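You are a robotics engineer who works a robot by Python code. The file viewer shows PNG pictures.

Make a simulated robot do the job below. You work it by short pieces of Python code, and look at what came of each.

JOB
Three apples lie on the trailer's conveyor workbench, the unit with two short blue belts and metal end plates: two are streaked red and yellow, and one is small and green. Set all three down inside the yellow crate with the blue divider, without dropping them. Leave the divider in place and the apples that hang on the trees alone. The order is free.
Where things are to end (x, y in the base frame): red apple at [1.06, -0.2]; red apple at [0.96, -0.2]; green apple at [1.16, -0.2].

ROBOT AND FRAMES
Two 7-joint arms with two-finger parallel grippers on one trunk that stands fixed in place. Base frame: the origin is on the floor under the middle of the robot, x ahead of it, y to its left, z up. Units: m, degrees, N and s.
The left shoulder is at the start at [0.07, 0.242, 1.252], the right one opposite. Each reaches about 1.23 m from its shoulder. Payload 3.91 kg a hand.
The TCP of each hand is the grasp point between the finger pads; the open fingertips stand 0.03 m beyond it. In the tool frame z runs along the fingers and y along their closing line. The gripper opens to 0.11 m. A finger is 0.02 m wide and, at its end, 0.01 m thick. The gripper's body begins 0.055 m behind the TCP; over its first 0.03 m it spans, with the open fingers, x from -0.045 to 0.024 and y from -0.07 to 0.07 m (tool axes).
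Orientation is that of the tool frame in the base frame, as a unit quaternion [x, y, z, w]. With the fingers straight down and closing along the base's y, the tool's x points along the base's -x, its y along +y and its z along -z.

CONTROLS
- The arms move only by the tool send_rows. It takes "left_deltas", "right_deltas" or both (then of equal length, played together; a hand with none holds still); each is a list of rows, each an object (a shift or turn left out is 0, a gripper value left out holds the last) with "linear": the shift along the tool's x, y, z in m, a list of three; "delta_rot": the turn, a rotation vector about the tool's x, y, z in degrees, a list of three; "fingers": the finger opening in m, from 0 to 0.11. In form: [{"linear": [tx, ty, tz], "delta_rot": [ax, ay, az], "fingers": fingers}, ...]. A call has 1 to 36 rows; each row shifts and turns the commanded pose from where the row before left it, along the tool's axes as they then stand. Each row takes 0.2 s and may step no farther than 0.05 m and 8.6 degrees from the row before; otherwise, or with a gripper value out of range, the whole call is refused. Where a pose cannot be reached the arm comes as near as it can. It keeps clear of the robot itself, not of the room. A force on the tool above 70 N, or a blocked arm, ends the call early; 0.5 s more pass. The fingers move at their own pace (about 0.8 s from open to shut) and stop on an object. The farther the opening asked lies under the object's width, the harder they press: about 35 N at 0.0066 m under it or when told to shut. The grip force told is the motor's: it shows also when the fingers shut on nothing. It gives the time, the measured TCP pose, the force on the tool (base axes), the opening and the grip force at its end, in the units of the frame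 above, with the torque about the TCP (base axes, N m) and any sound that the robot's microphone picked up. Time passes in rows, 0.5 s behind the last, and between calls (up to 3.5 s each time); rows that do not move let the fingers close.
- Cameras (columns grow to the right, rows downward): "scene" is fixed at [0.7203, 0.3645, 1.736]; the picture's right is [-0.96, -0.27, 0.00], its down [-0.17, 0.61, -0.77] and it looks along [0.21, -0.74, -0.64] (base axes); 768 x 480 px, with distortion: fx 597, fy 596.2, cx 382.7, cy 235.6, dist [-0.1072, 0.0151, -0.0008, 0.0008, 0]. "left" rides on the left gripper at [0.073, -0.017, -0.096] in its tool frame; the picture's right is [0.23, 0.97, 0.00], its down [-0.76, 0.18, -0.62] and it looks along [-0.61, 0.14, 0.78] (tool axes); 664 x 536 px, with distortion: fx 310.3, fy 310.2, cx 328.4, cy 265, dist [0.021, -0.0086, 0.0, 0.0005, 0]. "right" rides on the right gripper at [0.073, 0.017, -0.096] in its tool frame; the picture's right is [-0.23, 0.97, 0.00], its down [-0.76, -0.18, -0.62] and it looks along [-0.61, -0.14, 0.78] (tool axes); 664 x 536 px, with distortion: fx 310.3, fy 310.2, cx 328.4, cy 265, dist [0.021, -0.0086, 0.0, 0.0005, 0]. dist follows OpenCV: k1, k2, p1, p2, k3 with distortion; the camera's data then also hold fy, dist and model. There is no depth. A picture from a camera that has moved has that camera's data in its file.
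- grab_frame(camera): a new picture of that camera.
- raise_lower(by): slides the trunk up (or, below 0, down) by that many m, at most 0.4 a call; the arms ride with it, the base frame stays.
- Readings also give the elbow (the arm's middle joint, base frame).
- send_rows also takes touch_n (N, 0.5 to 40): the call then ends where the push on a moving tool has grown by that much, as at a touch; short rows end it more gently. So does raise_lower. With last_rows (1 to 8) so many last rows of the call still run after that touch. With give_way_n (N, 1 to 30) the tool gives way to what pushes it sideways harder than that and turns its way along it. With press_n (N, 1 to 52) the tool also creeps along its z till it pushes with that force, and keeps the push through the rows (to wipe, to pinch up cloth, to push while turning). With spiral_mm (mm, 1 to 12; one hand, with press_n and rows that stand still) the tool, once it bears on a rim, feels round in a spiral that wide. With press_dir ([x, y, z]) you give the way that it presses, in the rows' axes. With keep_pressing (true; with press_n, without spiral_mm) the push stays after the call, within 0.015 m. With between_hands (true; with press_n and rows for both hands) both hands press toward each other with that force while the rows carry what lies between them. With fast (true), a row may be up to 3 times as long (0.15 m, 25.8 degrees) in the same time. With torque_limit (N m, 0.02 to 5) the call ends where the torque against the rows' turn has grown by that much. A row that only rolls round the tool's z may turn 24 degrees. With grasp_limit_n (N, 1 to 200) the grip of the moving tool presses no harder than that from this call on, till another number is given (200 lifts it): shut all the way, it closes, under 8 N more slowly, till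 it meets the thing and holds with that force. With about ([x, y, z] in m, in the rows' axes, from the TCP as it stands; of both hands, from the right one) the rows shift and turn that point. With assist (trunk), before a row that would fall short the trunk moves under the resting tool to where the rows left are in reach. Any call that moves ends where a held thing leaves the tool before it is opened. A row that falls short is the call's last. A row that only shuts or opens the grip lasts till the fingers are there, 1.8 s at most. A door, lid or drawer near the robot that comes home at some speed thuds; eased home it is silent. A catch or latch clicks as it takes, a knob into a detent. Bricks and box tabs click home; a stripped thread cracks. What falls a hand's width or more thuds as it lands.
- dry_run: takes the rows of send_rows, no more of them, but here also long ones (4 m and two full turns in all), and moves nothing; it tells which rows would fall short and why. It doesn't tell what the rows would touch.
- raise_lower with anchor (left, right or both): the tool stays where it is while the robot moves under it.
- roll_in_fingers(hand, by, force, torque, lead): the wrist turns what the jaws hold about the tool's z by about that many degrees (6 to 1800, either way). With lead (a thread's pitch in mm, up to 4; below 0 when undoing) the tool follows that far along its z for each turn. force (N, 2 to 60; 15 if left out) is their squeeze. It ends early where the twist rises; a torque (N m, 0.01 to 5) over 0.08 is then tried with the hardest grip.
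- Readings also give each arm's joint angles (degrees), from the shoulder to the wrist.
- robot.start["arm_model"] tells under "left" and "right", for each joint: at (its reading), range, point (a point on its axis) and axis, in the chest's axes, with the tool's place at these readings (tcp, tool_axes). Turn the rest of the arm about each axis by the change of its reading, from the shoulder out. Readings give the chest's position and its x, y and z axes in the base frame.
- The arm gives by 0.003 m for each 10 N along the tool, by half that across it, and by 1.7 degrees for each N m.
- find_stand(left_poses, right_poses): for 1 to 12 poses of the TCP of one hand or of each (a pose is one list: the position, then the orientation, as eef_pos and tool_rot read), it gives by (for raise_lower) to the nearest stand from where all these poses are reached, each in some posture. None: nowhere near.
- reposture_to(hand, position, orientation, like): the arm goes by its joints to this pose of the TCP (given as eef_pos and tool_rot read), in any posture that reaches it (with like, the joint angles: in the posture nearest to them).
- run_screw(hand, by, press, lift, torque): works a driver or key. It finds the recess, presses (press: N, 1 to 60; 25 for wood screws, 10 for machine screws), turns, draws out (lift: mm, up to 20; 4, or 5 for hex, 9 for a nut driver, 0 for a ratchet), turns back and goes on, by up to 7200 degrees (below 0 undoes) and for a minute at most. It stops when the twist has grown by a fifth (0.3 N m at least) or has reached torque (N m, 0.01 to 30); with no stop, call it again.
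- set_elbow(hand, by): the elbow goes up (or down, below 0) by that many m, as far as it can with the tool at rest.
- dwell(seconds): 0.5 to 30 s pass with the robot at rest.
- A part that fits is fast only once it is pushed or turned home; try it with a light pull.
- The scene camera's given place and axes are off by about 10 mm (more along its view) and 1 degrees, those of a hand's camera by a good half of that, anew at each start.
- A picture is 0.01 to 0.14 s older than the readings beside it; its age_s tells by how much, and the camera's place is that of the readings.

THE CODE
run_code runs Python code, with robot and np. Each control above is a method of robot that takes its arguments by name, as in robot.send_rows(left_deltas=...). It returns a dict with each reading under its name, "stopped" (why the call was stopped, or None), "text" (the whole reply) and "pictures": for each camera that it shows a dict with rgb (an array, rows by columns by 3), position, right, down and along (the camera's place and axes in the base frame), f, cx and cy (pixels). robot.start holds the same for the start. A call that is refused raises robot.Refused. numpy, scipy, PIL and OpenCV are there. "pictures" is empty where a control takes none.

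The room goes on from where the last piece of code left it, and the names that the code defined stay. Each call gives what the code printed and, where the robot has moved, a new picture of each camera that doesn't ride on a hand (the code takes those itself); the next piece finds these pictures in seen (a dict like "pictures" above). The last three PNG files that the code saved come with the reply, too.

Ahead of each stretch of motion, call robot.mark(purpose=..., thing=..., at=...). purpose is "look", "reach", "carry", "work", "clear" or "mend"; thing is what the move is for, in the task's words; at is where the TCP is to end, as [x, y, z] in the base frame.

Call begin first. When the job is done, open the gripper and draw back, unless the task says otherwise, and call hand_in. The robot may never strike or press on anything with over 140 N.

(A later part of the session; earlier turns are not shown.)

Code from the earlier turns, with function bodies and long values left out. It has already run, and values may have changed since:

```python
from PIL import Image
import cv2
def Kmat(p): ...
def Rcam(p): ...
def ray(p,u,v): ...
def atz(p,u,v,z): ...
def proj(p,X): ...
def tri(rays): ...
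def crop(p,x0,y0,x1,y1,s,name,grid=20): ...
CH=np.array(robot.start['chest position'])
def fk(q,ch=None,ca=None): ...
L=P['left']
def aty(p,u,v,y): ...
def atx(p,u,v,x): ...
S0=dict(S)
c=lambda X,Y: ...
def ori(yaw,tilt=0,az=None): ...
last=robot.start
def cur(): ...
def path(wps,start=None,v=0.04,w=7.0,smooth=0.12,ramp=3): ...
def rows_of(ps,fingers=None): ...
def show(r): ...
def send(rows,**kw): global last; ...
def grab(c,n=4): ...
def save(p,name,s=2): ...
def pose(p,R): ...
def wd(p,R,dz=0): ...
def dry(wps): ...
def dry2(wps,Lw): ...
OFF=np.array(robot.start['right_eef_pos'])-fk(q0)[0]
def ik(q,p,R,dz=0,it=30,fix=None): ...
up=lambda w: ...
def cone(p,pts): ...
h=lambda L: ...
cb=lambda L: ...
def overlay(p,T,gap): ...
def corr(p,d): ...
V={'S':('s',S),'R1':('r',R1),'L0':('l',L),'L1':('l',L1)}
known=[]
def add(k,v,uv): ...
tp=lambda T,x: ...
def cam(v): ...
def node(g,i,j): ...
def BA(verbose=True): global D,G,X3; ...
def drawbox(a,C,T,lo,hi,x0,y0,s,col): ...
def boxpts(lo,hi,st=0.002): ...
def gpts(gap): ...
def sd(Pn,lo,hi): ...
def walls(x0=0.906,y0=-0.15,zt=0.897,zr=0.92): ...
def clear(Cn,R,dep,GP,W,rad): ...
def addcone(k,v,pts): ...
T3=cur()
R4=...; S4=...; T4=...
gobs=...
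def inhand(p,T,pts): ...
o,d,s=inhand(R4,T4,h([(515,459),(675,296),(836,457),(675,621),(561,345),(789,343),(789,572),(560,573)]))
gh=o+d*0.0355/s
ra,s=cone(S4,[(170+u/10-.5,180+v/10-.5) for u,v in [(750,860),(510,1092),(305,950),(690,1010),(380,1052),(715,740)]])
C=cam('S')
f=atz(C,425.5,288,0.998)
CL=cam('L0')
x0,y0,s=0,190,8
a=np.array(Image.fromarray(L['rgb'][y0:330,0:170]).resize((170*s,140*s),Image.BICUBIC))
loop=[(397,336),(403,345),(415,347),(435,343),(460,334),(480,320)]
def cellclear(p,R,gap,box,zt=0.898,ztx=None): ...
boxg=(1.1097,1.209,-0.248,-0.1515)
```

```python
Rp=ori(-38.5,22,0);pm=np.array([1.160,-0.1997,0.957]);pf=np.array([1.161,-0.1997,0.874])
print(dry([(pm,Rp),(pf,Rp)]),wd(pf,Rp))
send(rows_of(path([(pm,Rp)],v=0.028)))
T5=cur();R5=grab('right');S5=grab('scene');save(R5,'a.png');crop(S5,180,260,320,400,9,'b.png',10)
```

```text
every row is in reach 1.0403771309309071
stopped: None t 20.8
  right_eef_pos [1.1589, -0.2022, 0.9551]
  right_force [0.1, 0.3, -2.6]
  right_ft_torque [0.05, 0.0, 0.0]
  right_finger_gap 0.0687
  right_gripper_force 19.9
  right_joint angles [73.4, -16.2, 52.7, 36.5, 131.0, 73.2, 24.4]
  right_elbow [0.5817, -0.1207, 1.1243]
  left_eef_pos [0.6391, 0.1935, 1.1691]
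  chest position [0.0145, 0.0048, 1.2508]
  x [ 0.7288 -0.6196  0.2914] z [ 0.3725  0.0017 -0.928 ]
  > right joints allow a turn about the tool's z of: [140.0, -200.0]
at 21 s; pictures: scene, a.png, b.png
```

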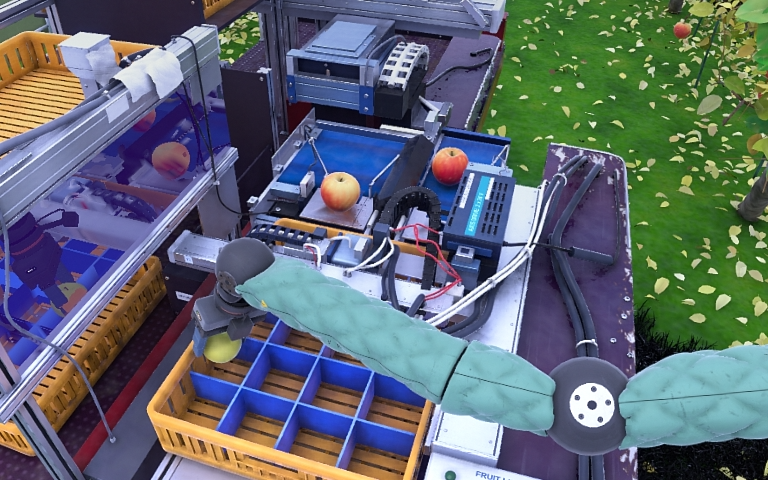

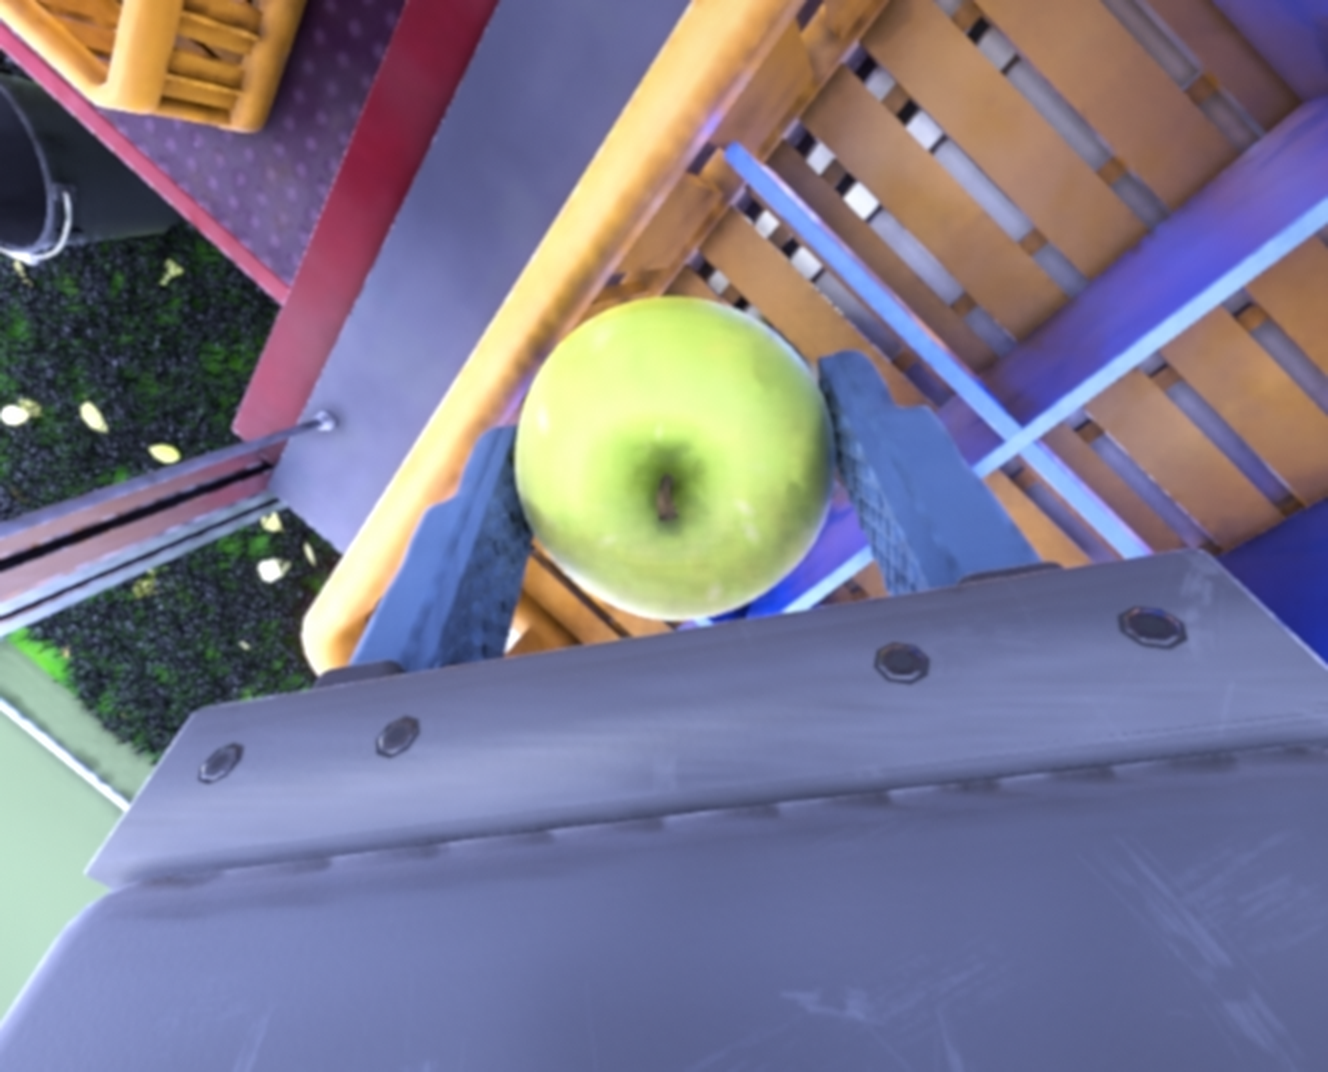

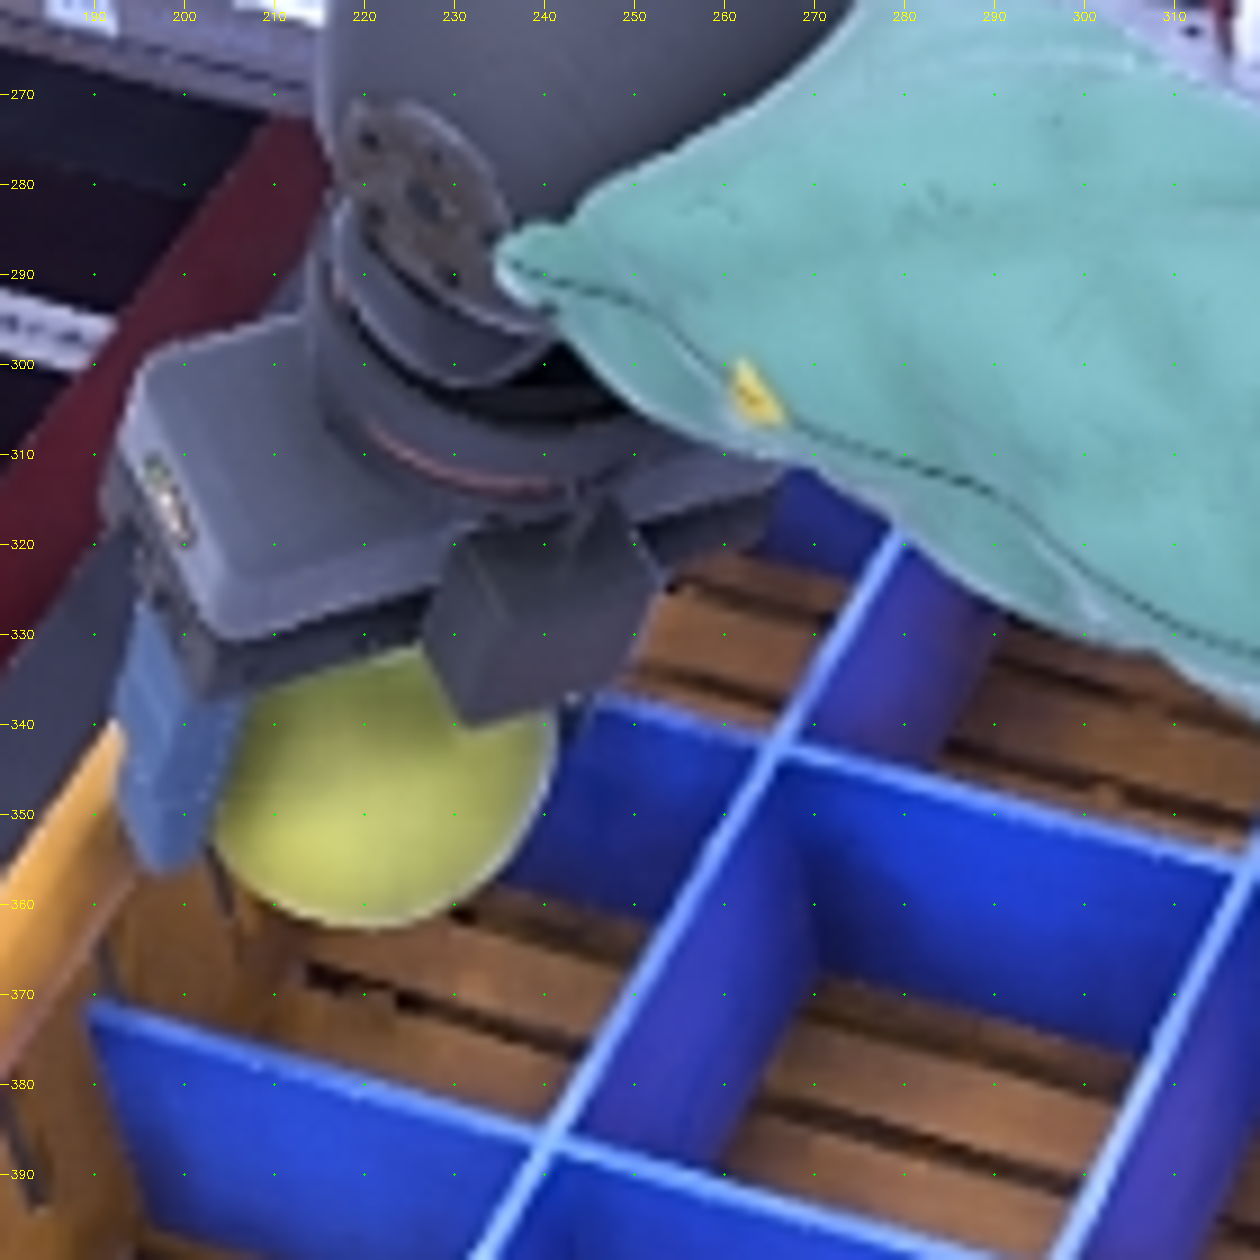

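```python
V['R5']=('r',R5);C5=cam('R5');C4=cam('R4')
for n,uv in [('node21',(1021,441)),('end',(733,148)),('line',(1328,207)),('line2',(1135,552)),('l3',(830,584)),('e1',(900,304)),('e2',(886,318))]:print(n,atz(C5,*h([uv])[0],0.897))
for z in (.905,.915):print('rim inner',[atz(C5,*h([uv])[0],z) for uv in [(712,137),(618,262),(800,12)]])
print('end tri',tri([ray(C5,*h([(733,148)])[0]),ray(C4,360.5,66.5),ray(cam('S'),217.3,329.6)]))
print('node tri',tri([ray(C5,*h([(1021,441)])[0]),ray(C4,433.8,136.2),ray(cam('S'),*c(543,372))]))
for a,b in [((862,201),(395,79)),((924,130),(411.5,58)),((806,262),(380.5,97))]:print('floor',tri([ray(C5,*h([a])[0]),ray(C4,*b)]))
print('div bottom',atx(C5,*h([(1150,235)])[0],1.1095))
ra,s=cone(cam('S'),[(180+u/9-.5,260+v/9-.5) for u,v in [(557,740),(370,928),(212,840),(500,868),(285,908),(540,812)]])
X=tp(T5,gh);print(X,ra[0]+ra[1]*((X-ra[0])@ra[1])-X)
```

```text
node21 [ 1.1061 -0.2511  0.897 ]
end [ 1.2046 -0.2518  0.897 ]
line [ 1.1067 -0.3162  0.897 ]
line2 [ 1.0658 -0.2513  0.897 ]
l3 [ 1.1062 -0.1894  0.897 ]
e1 [ 1.151  -0.2536  0.897 ]
e2 [ 1.1509 -0.2494  0.897 ]
rim inner [array([ 1.208 , -0.2507,  0.905 ]), array([ 1.209 , -0.2162,  0.905 ]), array([ 1.2081, -0.2775,  0.905 ])]
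rim inner [array([ 1.2054, -0.2512,  0.915 ]), array([ 1.2064, -0.2189,  0.915 ]), array([ 1.2055, -0.2763,  0.915 ])]
end tri (array([ 1.2056, -0.251 ,  0.896 ]), [0.0010775512696124224, 0.00044570932150770124, 0.0008788593271798786])
node tri (array([ 1.1078, -0.2502,  0.8984]), [0.0015228872214163869, 0.00029548416024992156, 0.0012943514611317528])
floor (array([ 1.1752, -0.2632,  0.8636]), [0.0005226333237912183, 0.0005226333237909625])
floor (array([ 1.1767, -0.2875,  0.8365]), [0.0002914944318912772, 0.0002914944318911462])
floor (array([ 1.1774, -0.2408,  0.8377]), [0.0006955879293460152, 0.0006955879293461624])
div bottom [ 1.1095 -0.308   0.835 ]
[ 1.1664 -0.2011  0.9341] [-0.0007  0.0008 -0.0009]
at 21 s; pictures: none, as the robot has not moved
```

```python
p0,R0=cur();pf=np.array([1.1597,-0.2008,0.871])
print(cellclear(np.r_[pf[:2],.879],R0,0.0688,(1.1085,1.206,-.249,-.153),ztx=.92))
ps=[(p0,R0)]+[(np.r_[pf[:2],z],R0) for z in np.linspace(p0[2],pf[2],19)[1:]]
send(rows_of(ps),touch_n=3.5)
T6=cur();R6=grab('right');S6=grab('scene');save(R6,'a.png');crop(S6,180,280,320,420,9,'b.png',10)
```

```text
[0.0033 0.0029 0.0041 0.0038]
stopped: stopped in row 17 (right hand): the force on the tool changed by as much as was asked; the commanded pose now lies on the row's line, as far along as the tool got t 24.7
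  right_eef_pos [1.1606, -0.1988, 0.8845]
  right_force [1.5, -0.1, 0.0]
  right_ft_torque [0.03, 0.01, -0.01]
  right_finger_gap 0.0687
  right_gripper_force 20.1
  right_joint angles [71.4, -14.1, 53.8, 30.4, 130.6, 67.1, 26.6]
  right_elbow [0.5789, -0.1402, 1.1047]
  left_eef_pos [0.6399, 0.1938, 1.1681]
  chest position [0.0146, 0.0047, 1.2507]
  x [ 0.7288 -0.6196  0.2914] z [ 0.3725  0.0017 -0.928 ]
  > right joints allow a turn about the tool's z of: [140.0, -210.0]
  > stopped in row 17 (right hand): the force on the tool changed by as much as was asked; the commanded pose now lies on the row's line, as far along as the tool got
at 25 s; pictures: scene, a.png, b.png
```

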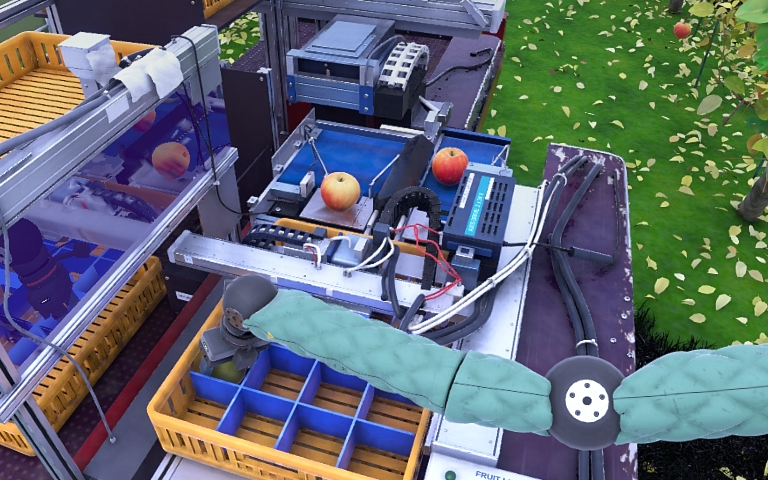

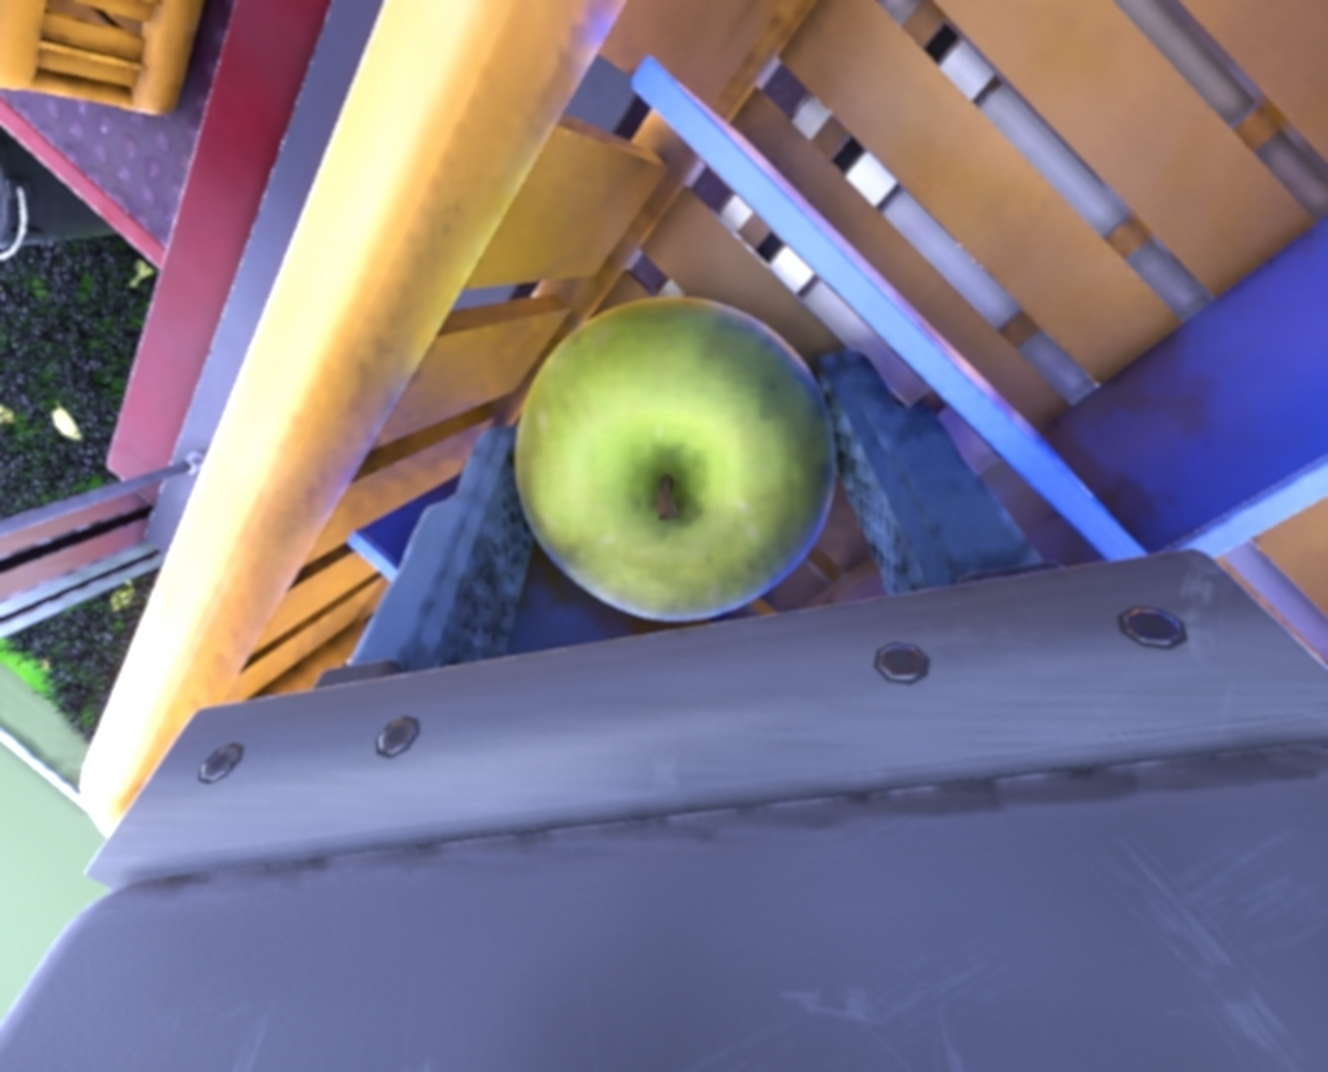

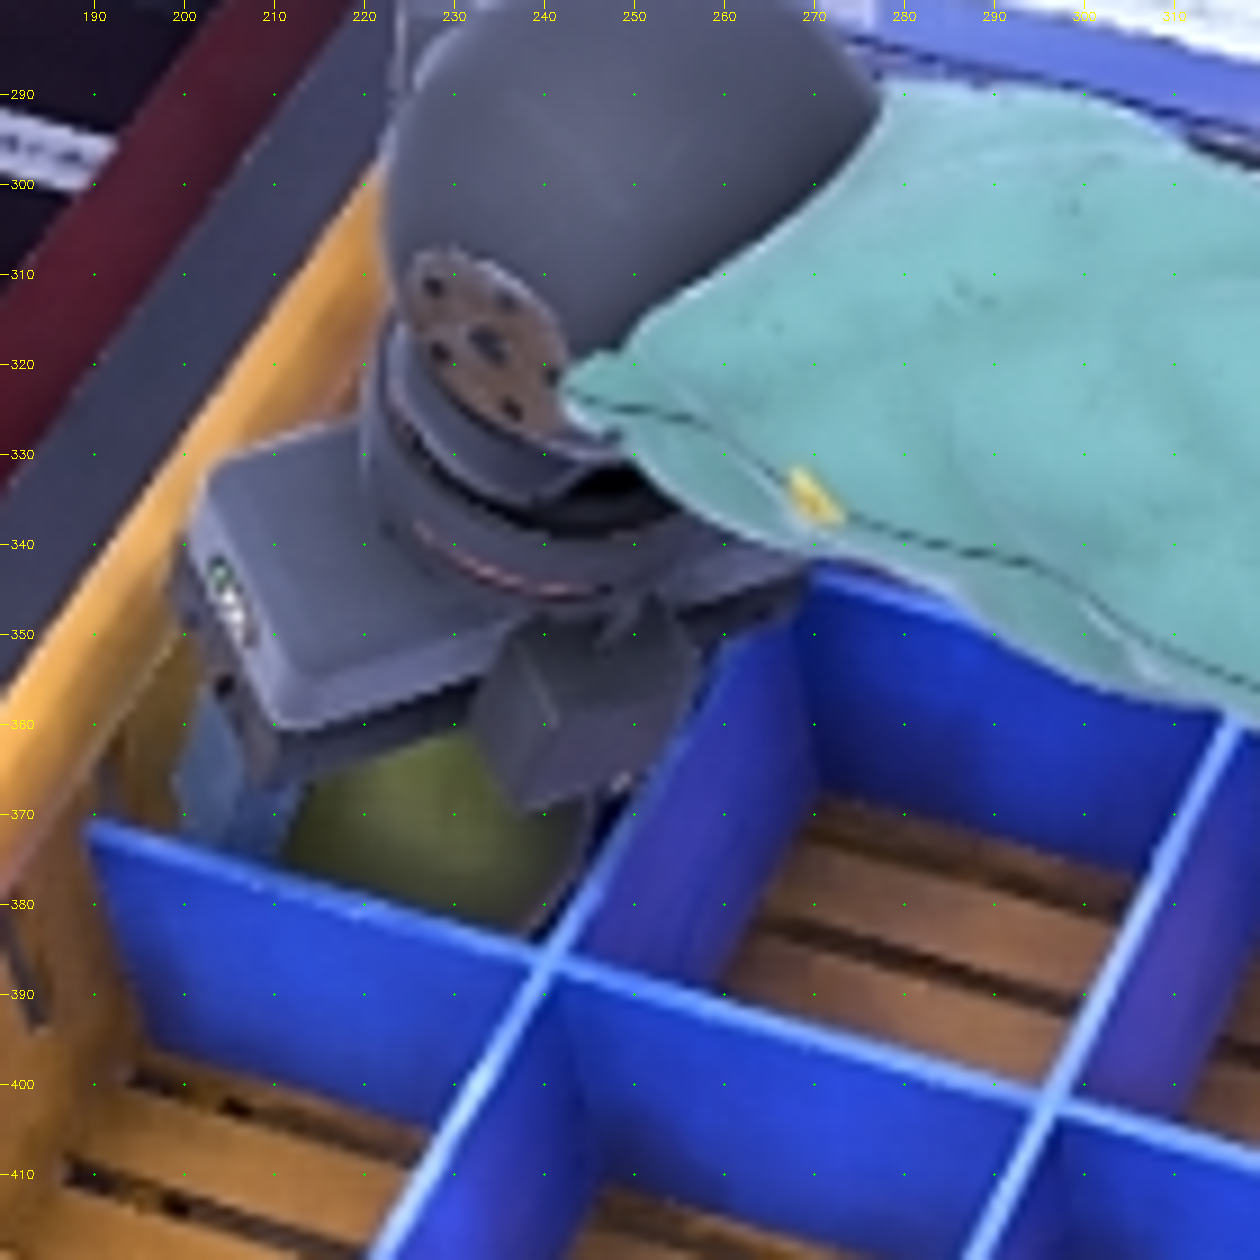

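```python
OBS={'arch':((0.835,-0.41,1.0),(0.935,-0.365,1.195)),'box':((0.73,-0.68,0.95),(0.845,-0.42,1.075)),'carr':((0.92,-0.46,1.0),(0.97,-0.39,1.12)),'beam':((0.77,-0.50,0.95),(1.34,-0.32,1.04)),'loop':((0.72,-0.33,0.95),(0.88,-0.245,1.0))}
def armclear(q,dz):
    x,Rt,pp=fk(q,CH+OFF+[0,0,dz]);out={}
    segs=[(pp[1],pp[3],.065),(pp[3],pp[4],.06),(pp[4],pp[5],.055),(pp[5],x-0.1*Rt[:,2],.045)]
    for k,b in OBS.items(): out[k]=round(float(min(sd(np.linspace(a,e,30),*b)-r for a,e,r in segs)),3)
    return out
Cr1=X3['red1']+[0,0,0.003]
for dz in (0,0.12,0.2):
  for az in (-20,-5):
    for t in np.arange(25,60,1.):
        R=ori(az,t);p=Cr1-R.apply([0,0,.02])
        if wd(p,R,dz)<1.036:break
    for q3 in (54,100):
        q,e,el=ik([80,5,q3,35,180-q3,55,0],p,R,dz,60,fix=2);print(dz,az,t,q.round(0),el,armclear(q,dz))
for dz in (0,0.12,0.2):
  for z in (1.0,0.895):
    for q3 in (20,35,54):
        q,e,el=ik([60,-15,q3,65,180-q3,90,30],[0.957,-0.2,z],ori(-45),dz,60,fix=2);print('cell',dz,z,q.round(0),el,armclear(q,dz)['loop'])
```

```text
0 -20 25.0 [ 75.   9.  54.  32. 137.  71. -15.] [ 0.5972 -0.3601  1.1288] {'arch': 0.01, 'box': -0.014, 'carr': 0.018, 'beam': 0.024, 'loop': 0.086}
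0 -20 25.0 [ 87.   6. 100.  32.  92.  59. -21.] [ 0.6136 -0.3398  1.2151] {'arch': -0.01, 'box': 0.053, 'carr': 0.027, 'beam': 0.081, 'loop': 0.152}
0 -5 25.0 [ 75.  11.  54.  30. 143.  73. -31.] [ 0.5938 -0.3794  1.1346] {'arch': 0.029, 'box': -0.011, 'carr': 0.038, 'beam': 0.029, 'loop': 0.101}
0 -5 25.0 [ 87.   9. 100.  30.  98.  62. -38.] [ 0.6093 -0.3612  1.2136] {'arch': 0.01, 'box': 0.052, 'carr': 0.043, 'beam': 0.085, 'loop': 0.158}
0.12 -20 30.0 [ 68.   9.  54.  30. 142.  59. -15.] [ 0.5777 -0.3634  1.1857] {'arch': 0.019, 'box': 0.02, 'carr': 0.029, 'beam': 0.056, 'loop': 0.123}
0.12 -20 30.0 [ 79.   7. 100.  30. 100.  48. -23.] [ 0.6031 -0.3451  1.2618] {'arch': -0.0, 'box': 0.061, 'carr': 0.036, 'beam': 0.085, 'loop': 0.18}
0.12 -5 32.0 [ 67.  11.  54.  30. 153.  61. -34.] [ 0.5728 -0.3774  1.1822] {'arch': 0.041, 'box': 0.017, 'carr': 0.051, 'beam': 0.054, 'loop': 0.13}
0.12 -5 32.0 [ 79.   8. 100.  30. 111.  51. -45.] [ 0.5997 -0.3588  1.2592] {'arch': 0.019, 'box': 0.055, 'carr': 0.053, 'beam': 0.09, 'loop': 0.183}
0.2 -20 39.0 [ 61.   9.  54.  30. 149.  45. -18.] [ 0.5567 -0.3581  1.2137] {'arch': 0.026, 'box': 0.016, 'carr': 0.033, 'beam': 0.052, 'loop': 0.131}
0.2 -20 39.0 [ 73.   6. 100.  30. 111.  36. -30.] [ 0.5898 -0.3398  1.2866] {'arch': 0.005, 'box': 0.048, 'carr': 0.033, 'beam': 0.071, 'loop': 0.186}
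0.2 -5 42.0 [ 61.  11.  54.  30. 165.  48. -41.] [ 0.5496 -0.3775  1.2096] {'arch': 0.055, 'box': 0.008, 'carr': 0.063, 'beam': 0.052, 'loop': 0.141}
0.2 -5 42.0 [ 72.   8. 100.  30. 129.  41. -56.] [ 0.5841 -0.3593  1.2814] {'arch': 0.031, 'box': 0.036, 'carr': 0.058, 'beam': 0.079, 'loop': 0.189}
cell 0 1.0 [ 54. -17.  20.  73. 150. 120.  30.] [ 0.5208 -0.0991  0.966 ] 0.065
cell 0 1.0 [ 58. -25.  35.  73. 133. 114.  21.] [ 0.5204 -0.0335  1.0104] 0.089
cell 0 1.0 [ 67. -33.  54.  73. 116. 105.  14.] [0.5221 0.0219 1.0794] 0.089
cell 0 0.895 [ 48. -16.  20.  71. 152. 113.  31.] [ 0.4927 -0.1055  0.9234] 0.026
cell 0 0.895 [ 52. -24.  35.  71. 136. 107.  23.] [ 0.4972 -0.0423  0.9651] 0.041
cell 0 0.895 [ 60. -31.  54.  71. 120.  98.  16.] [0.5067 0.0118 1.0308] 0.044
cell 0.12 1.0 [ 47. -16.  20.  70. 153. 111.  32.] [ 0.4891 -0.1069  1.0383] 0.083
cell 0.12 1.0 [ 52. -24.  35.  70. 137. 106.  23.] [ 0.4942 -0.0443  1.0794] 0.089
cell 0.12 1.0 [ 60. -31.  54.  70. 121.  97.  16.] [0.5047 0.0095 1.1443] 0.089
cell 0.12 0.895 [ 43. -15.  20.  64. 155. 103.  34.] [ 0.4686 -0.1203  1.0094] 0.035
cell 0.12 0.895 [ 47. -22.  35.  64. 141.  98.  26.] [ 0.477  -0.0632  1.0447] 0.044
cell 0.12 0.895 [ 55. -29.  54.  64. 125.  90.  20.] [ 0.493  -0.0128  1.1022] 0.044
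cell 0.2 1.0 [ 44. -15.  20.  66. 155. 105.  33.] [ 0.4726 -0.1166  1.0951] 0.089
cell 0.2 1.0 [ 48. -22.  35.  66. 140. 100.  26.] [ 0.4805 -0.0579  1.1321] 0.089
cell 0.2 1.0 [ 56. -29.  54.  66. 124.  92.  19.] [ 0.4953 -0.0064  1.1916] 0.089
cell 0.2 0.895 [ 42. -13.  20.  57. 157.  95.  36.] [ 0.4607 -0.1349  1.0763] 0.042
cell 0.2 0.895 [ 45. -19.  35.  57. 143.  91.  29.] [ 0.4703 -0.0845  1.1058] 0.044
cell 0.2 0.895 [ 52. -26.  54.  57. 127.  85.  23.] [ 0.4883 -0.0386  1.155 ] 0.044
at 25 s; pictures: none, as the robot has not moved
```

```python
p0,R0=cur()
robot.mark(purpose='clear',thing='green apple',at=[1.158,-0.201,0.99])
ps=[(p0,R0)]+[(p0+d,R0) for d in np.array([[-.0004,-.0006,.004],[-.001,-.0014,.010],[-.0015,-.002,.02],[-.002,-.002,.035],[-.002,-.002,.055],[-.002,-.002,.08],[-.003,-.002,.105]])]
send([{'fingers':0.076},{'linear':[0,0,0]}]+rows_of(ps))
T7=cur();R7=grab('right');S7=grab('scene');save(R7,'a.png');crop(S7,180,280,320,420,8,'b.png',10)
for az in (-5,5,15):
    for t in np.arange(20,60,1.):
        R=ori(az,t);p=Cr1-R.apply([0,0,.02])
        if wd(p,R,0)<1.038:break
    for q3 in (60,75,90):
        q,e,el=ik([80,5,q3,35,180-q3,55,0],p,R,0,60,fix=2);print(az,t,q.round(0),el,armclear(q,0))
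```

```text
stopped: None t 27.4
  right_eef_pos [1.1556, -0.2027, 0.9883]
  right_force [0.6, 0.6, -0.3]
  right_ft_torque [-0.01, 0.02, -0.01]
  right_finger_gap 0.0757
  right_gripper_force 0.2
  right_joint angles [74.9, -17.6, 54.4, 39.3, 129.3, 75.4, 23.0]
  right_elbow [0.5805, -0.1057, 1.1369]
  left_eef_pos [0.6398, 0.1938, 1.1683]
  chest position [0.0144, 0.0048, 1.2507]
  x [ 0.7288 -0.6196  0.2914] z [ 0.3725  0.0017 -0.928 ]
  > right joints allow a turn about the tool's z of: [150.0, -200.0]
-5 25.0 [ 77.  10.  60.  30. 138.  72. -32.] [ 0.5971 -0.3735  1.1435] {'arch': 0.024, 'box': -0.002, 'carr': 0.035, 'beam': 0.036, 'loop': 0.105}
-5 25.0 [ 80.   9.  75.  30. 123.  69. -35.] [ 0.6039 -0.3633  1.1682] {'arch': 0.014, 'box': 0.021, 'carr': 0.034, 'beam': 0.057, 'loop': 0.119}
-5 25.0 [ 84.   8.  90.  30. 108.  65. -37.] [ 0.6081 -0.3596  1.1952] {'arch': 0.01, 'box': 0.041, 'carr': 0.037, 'beam': 0.076, 'loop': 0.141}
5 27.0 [ 76.  11.  60.  30. 143.  73. -44.] [ 0.5942 -0.3839  1.1424] {'arch': 0.037, 'box': -0.004, 'carr': 0.049, 'beam': 0.035, 'loop': 0.11}
5 27.0 [ 80.  10.  75.  30. 129.  70. -47.] [ 0.6013 -0.3736  1.1666] {'arch': 0.027, 'box': 0.018, 'carr': 0.046, 'beam': 0.055, 'loop': 0.123}
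5 27.0 [ 84.   9.  90.  30. 114.  67. -49.] [ 0.6056 -0.3701  1.1933] {'arch': 0.022, 'box': 0.038, 'carr': 0.049, 'beam': 0.075, 'loop': 0.144}
15 31.0 [ 76.  13.  60.  30. 151.  75. -55.] [ 0.5901 -0.3954  1.1383] {'arch': 0.052, 'box': -0.009, 'carr': 0.065, 'beam': 0.032, 'loop': 0.116}
15 31.0 [ 80.  11.  75.  30. 136.  72. -59.] [ 0.5976 -0.3851  1.1624] {'arch': 0.042, 'box': 0.013, 'carr': 0.061, 'beam': 0.051, 'loop': 0.127}
15 31.0 [ 84.  11.  90.  30. 121.  69. -62.] [ 0.6022 -0.3816  1.1891] {'arch': 0.037, 'box': 0.031, 'carr': 0.062, 'beam': 0.071, 'loop': 0.146}
at 27 s; pictures: scene, a.png, b.png
```

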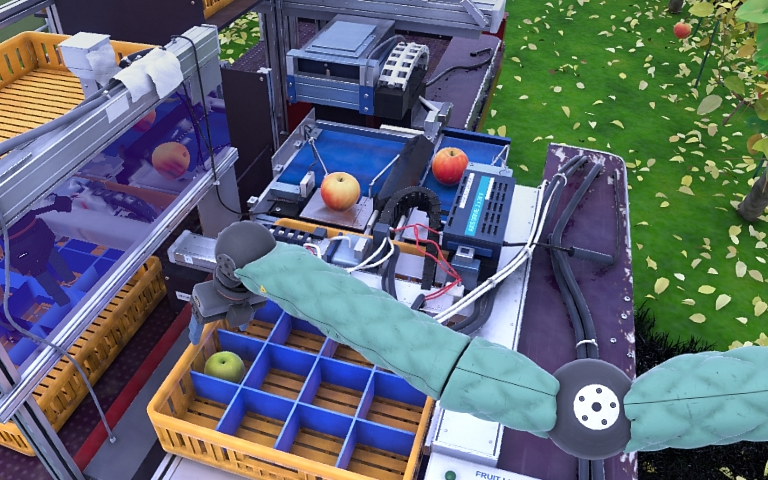

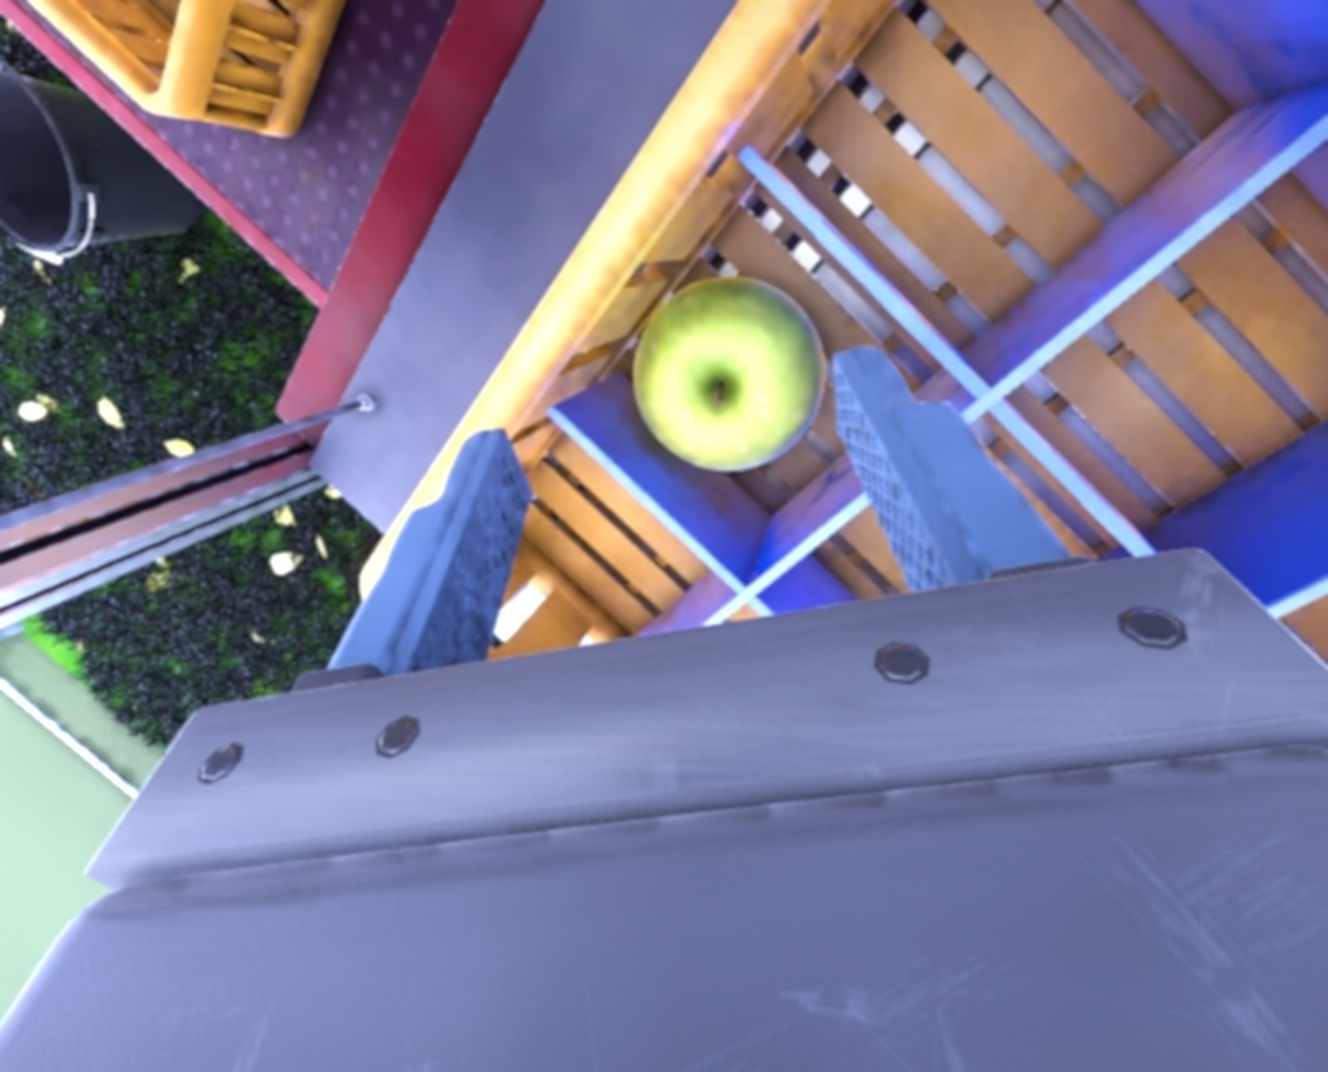

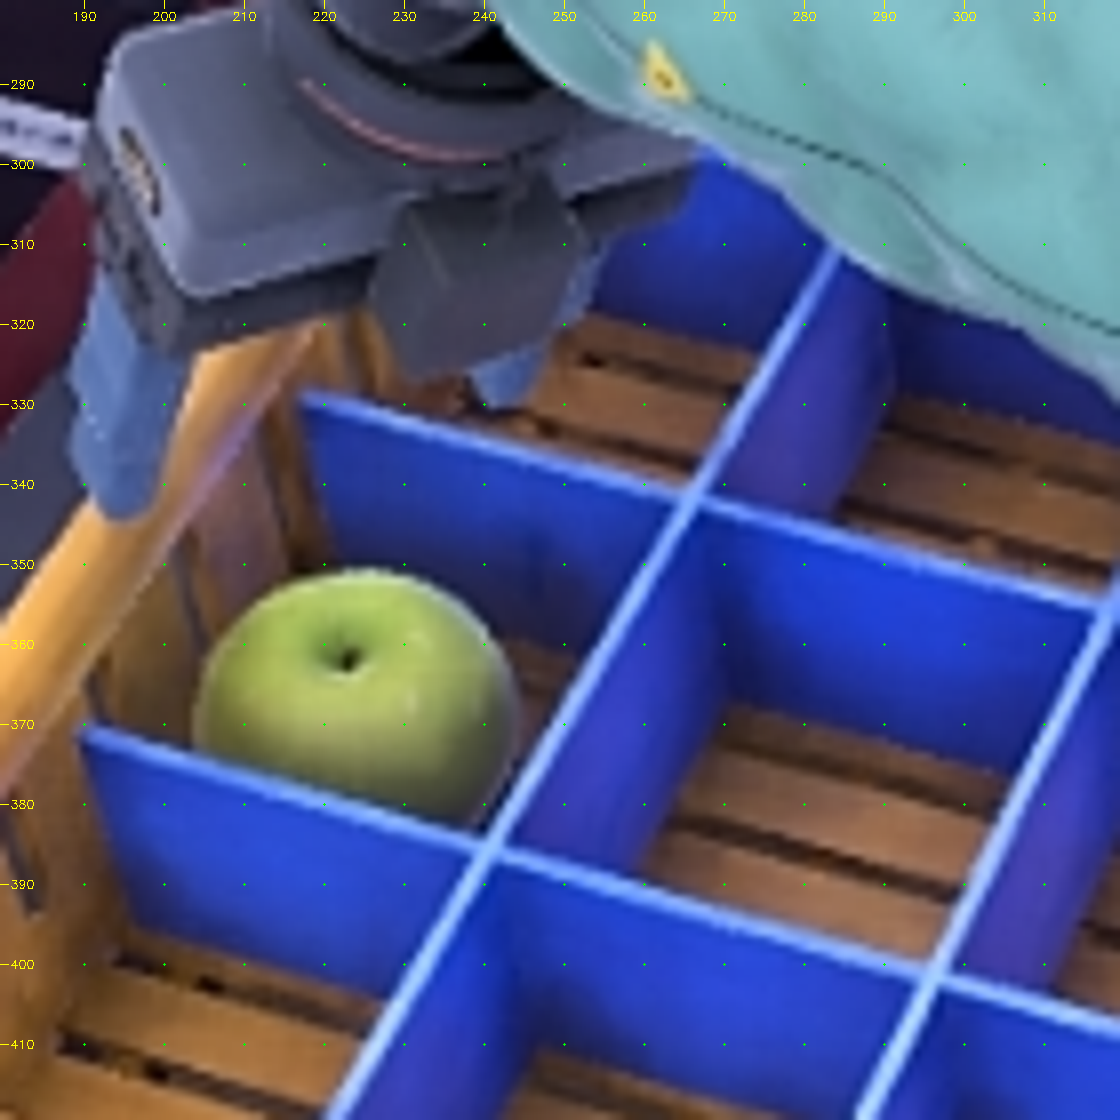

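```python
def simclear(ps,dz=0,fixq3=True):
    q=np.array(last['right_joint angles'],float);m={}
    for p,R in ps:
        q,e,el=ik(q,p,R,dz,30,fix=2 if fixq3 else None)
        for k,v in armclear(q,dz).items():m[k]=min(m.get(k,9),v)
    return m,q.round(0),el
Rg=ori(10,29);pg=Cr1-Rg.apply([0,0,.02])
wps=[([1.145,-0.225,1.13],ori(-28,23,2)),([1.125,-0.37,1.19],ori(-14,25,5)),([1.095,-0.60,1.19],ori(4,28,9)),([1.085,-0.652,1.10],Rg)]
ps=path(wps,v=0.04);m=simclear(ps);rr=rows_of(ps,fingers=0.11);t=robot.dry_run(right_deltas=rr)['text'];print(len(rr),m,t)
if 'every row' in t and min(m[0].values())>0.025:
    robot.mark(purpose='reach',thing='red apple',at=pg.tolist())
    send(rr)
    T8=cur();R8=grab('right');S8=grab('scene');save(R8,'a.png');save(S8,'b.png')
```

```text
18 ({'arch': 0.019, 'box': 0.051, 'carr': 0.092, 'beam': 0.079, 'loop': 0.114}, array([ 80.,  10.,  54.,  38., 149.,  84., -49.]), array([ 0.603 , -0.3701,  1.1726])) every row is in reach
at 27 s; pictures: scene
```

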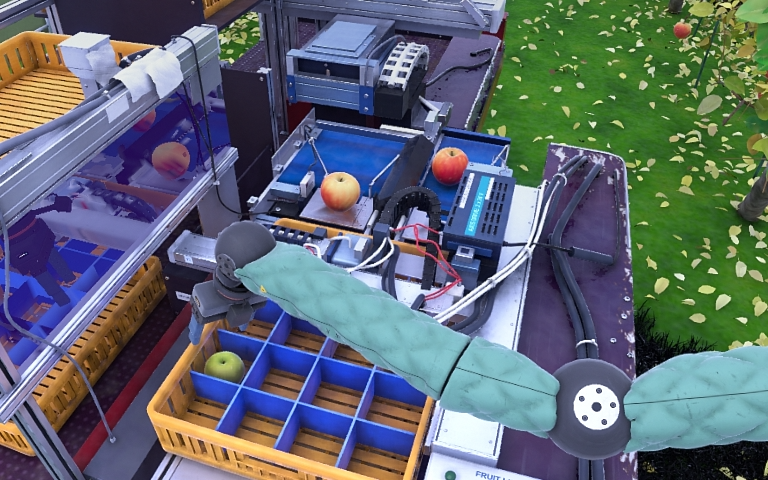

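```python
wps=[([1.15,-0.225,1.14],ori(-28,22,2)),([1.14,-0.37,1.215],ori(-14,23,5)),([1.10,-0.59,1.215],ori(4,26,9)),([1.085,-0.652,1.10],Rg)]
ps=path(wps,v=0.04);m=simclear(ps);rr=rows_of(ps,fingers=0.11);t=robot.dry_run(right_deltas=rr)['text'];print(len(rr),m,t)
if 'every row' in t and min(m[0].values())>0.025:
    robot.mark(purpose='reach',thing='red apple',at=pg.tolist())
    send(rr)
    T8=cur();R8=grab('right');S8=grab('scene');save(R8,'a.png');save(S8,'b.png')
```

```text
19 ({'arch': 0.027, 'box': 0.051, 'carr': 0.092, 'beam': 0.079, 'loop': 0.114}, array([ 80.,  10.,  54.,  38., 149.,  84., -49.]), array([ 0.603 , -0.3701,  1.1726])) every row is in reach
stopped: None t 31.7
  right_eef_pos [1.0823, -0.6505, 1.1006]
  right_force [0.0, -0.4, 0.8]
  right_ft_torque [0.01, 0.0, -0.01]
  right_finger_gap 0.1095
  right_gripper_force 0.1
  right_joint angles [81.6, 8.3, 61.2, 40.2, 142.3, 83.8, -52.1]
  right_elbow [0.5942, -0.3534, 1.1915]
  left_eef_pos [0.6391, 0.1933, 1.1693]
  chest position [0.015, -0.0007, 1.2509]
  x [0.8605 0.1519 0.4863] z [ 0.4781  0.0888 -0.8738]
  > right joints allow a turn about the tool's z of: [230.0, -120.0]
at 32 s; pictures: scene, a.png, b.png
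```

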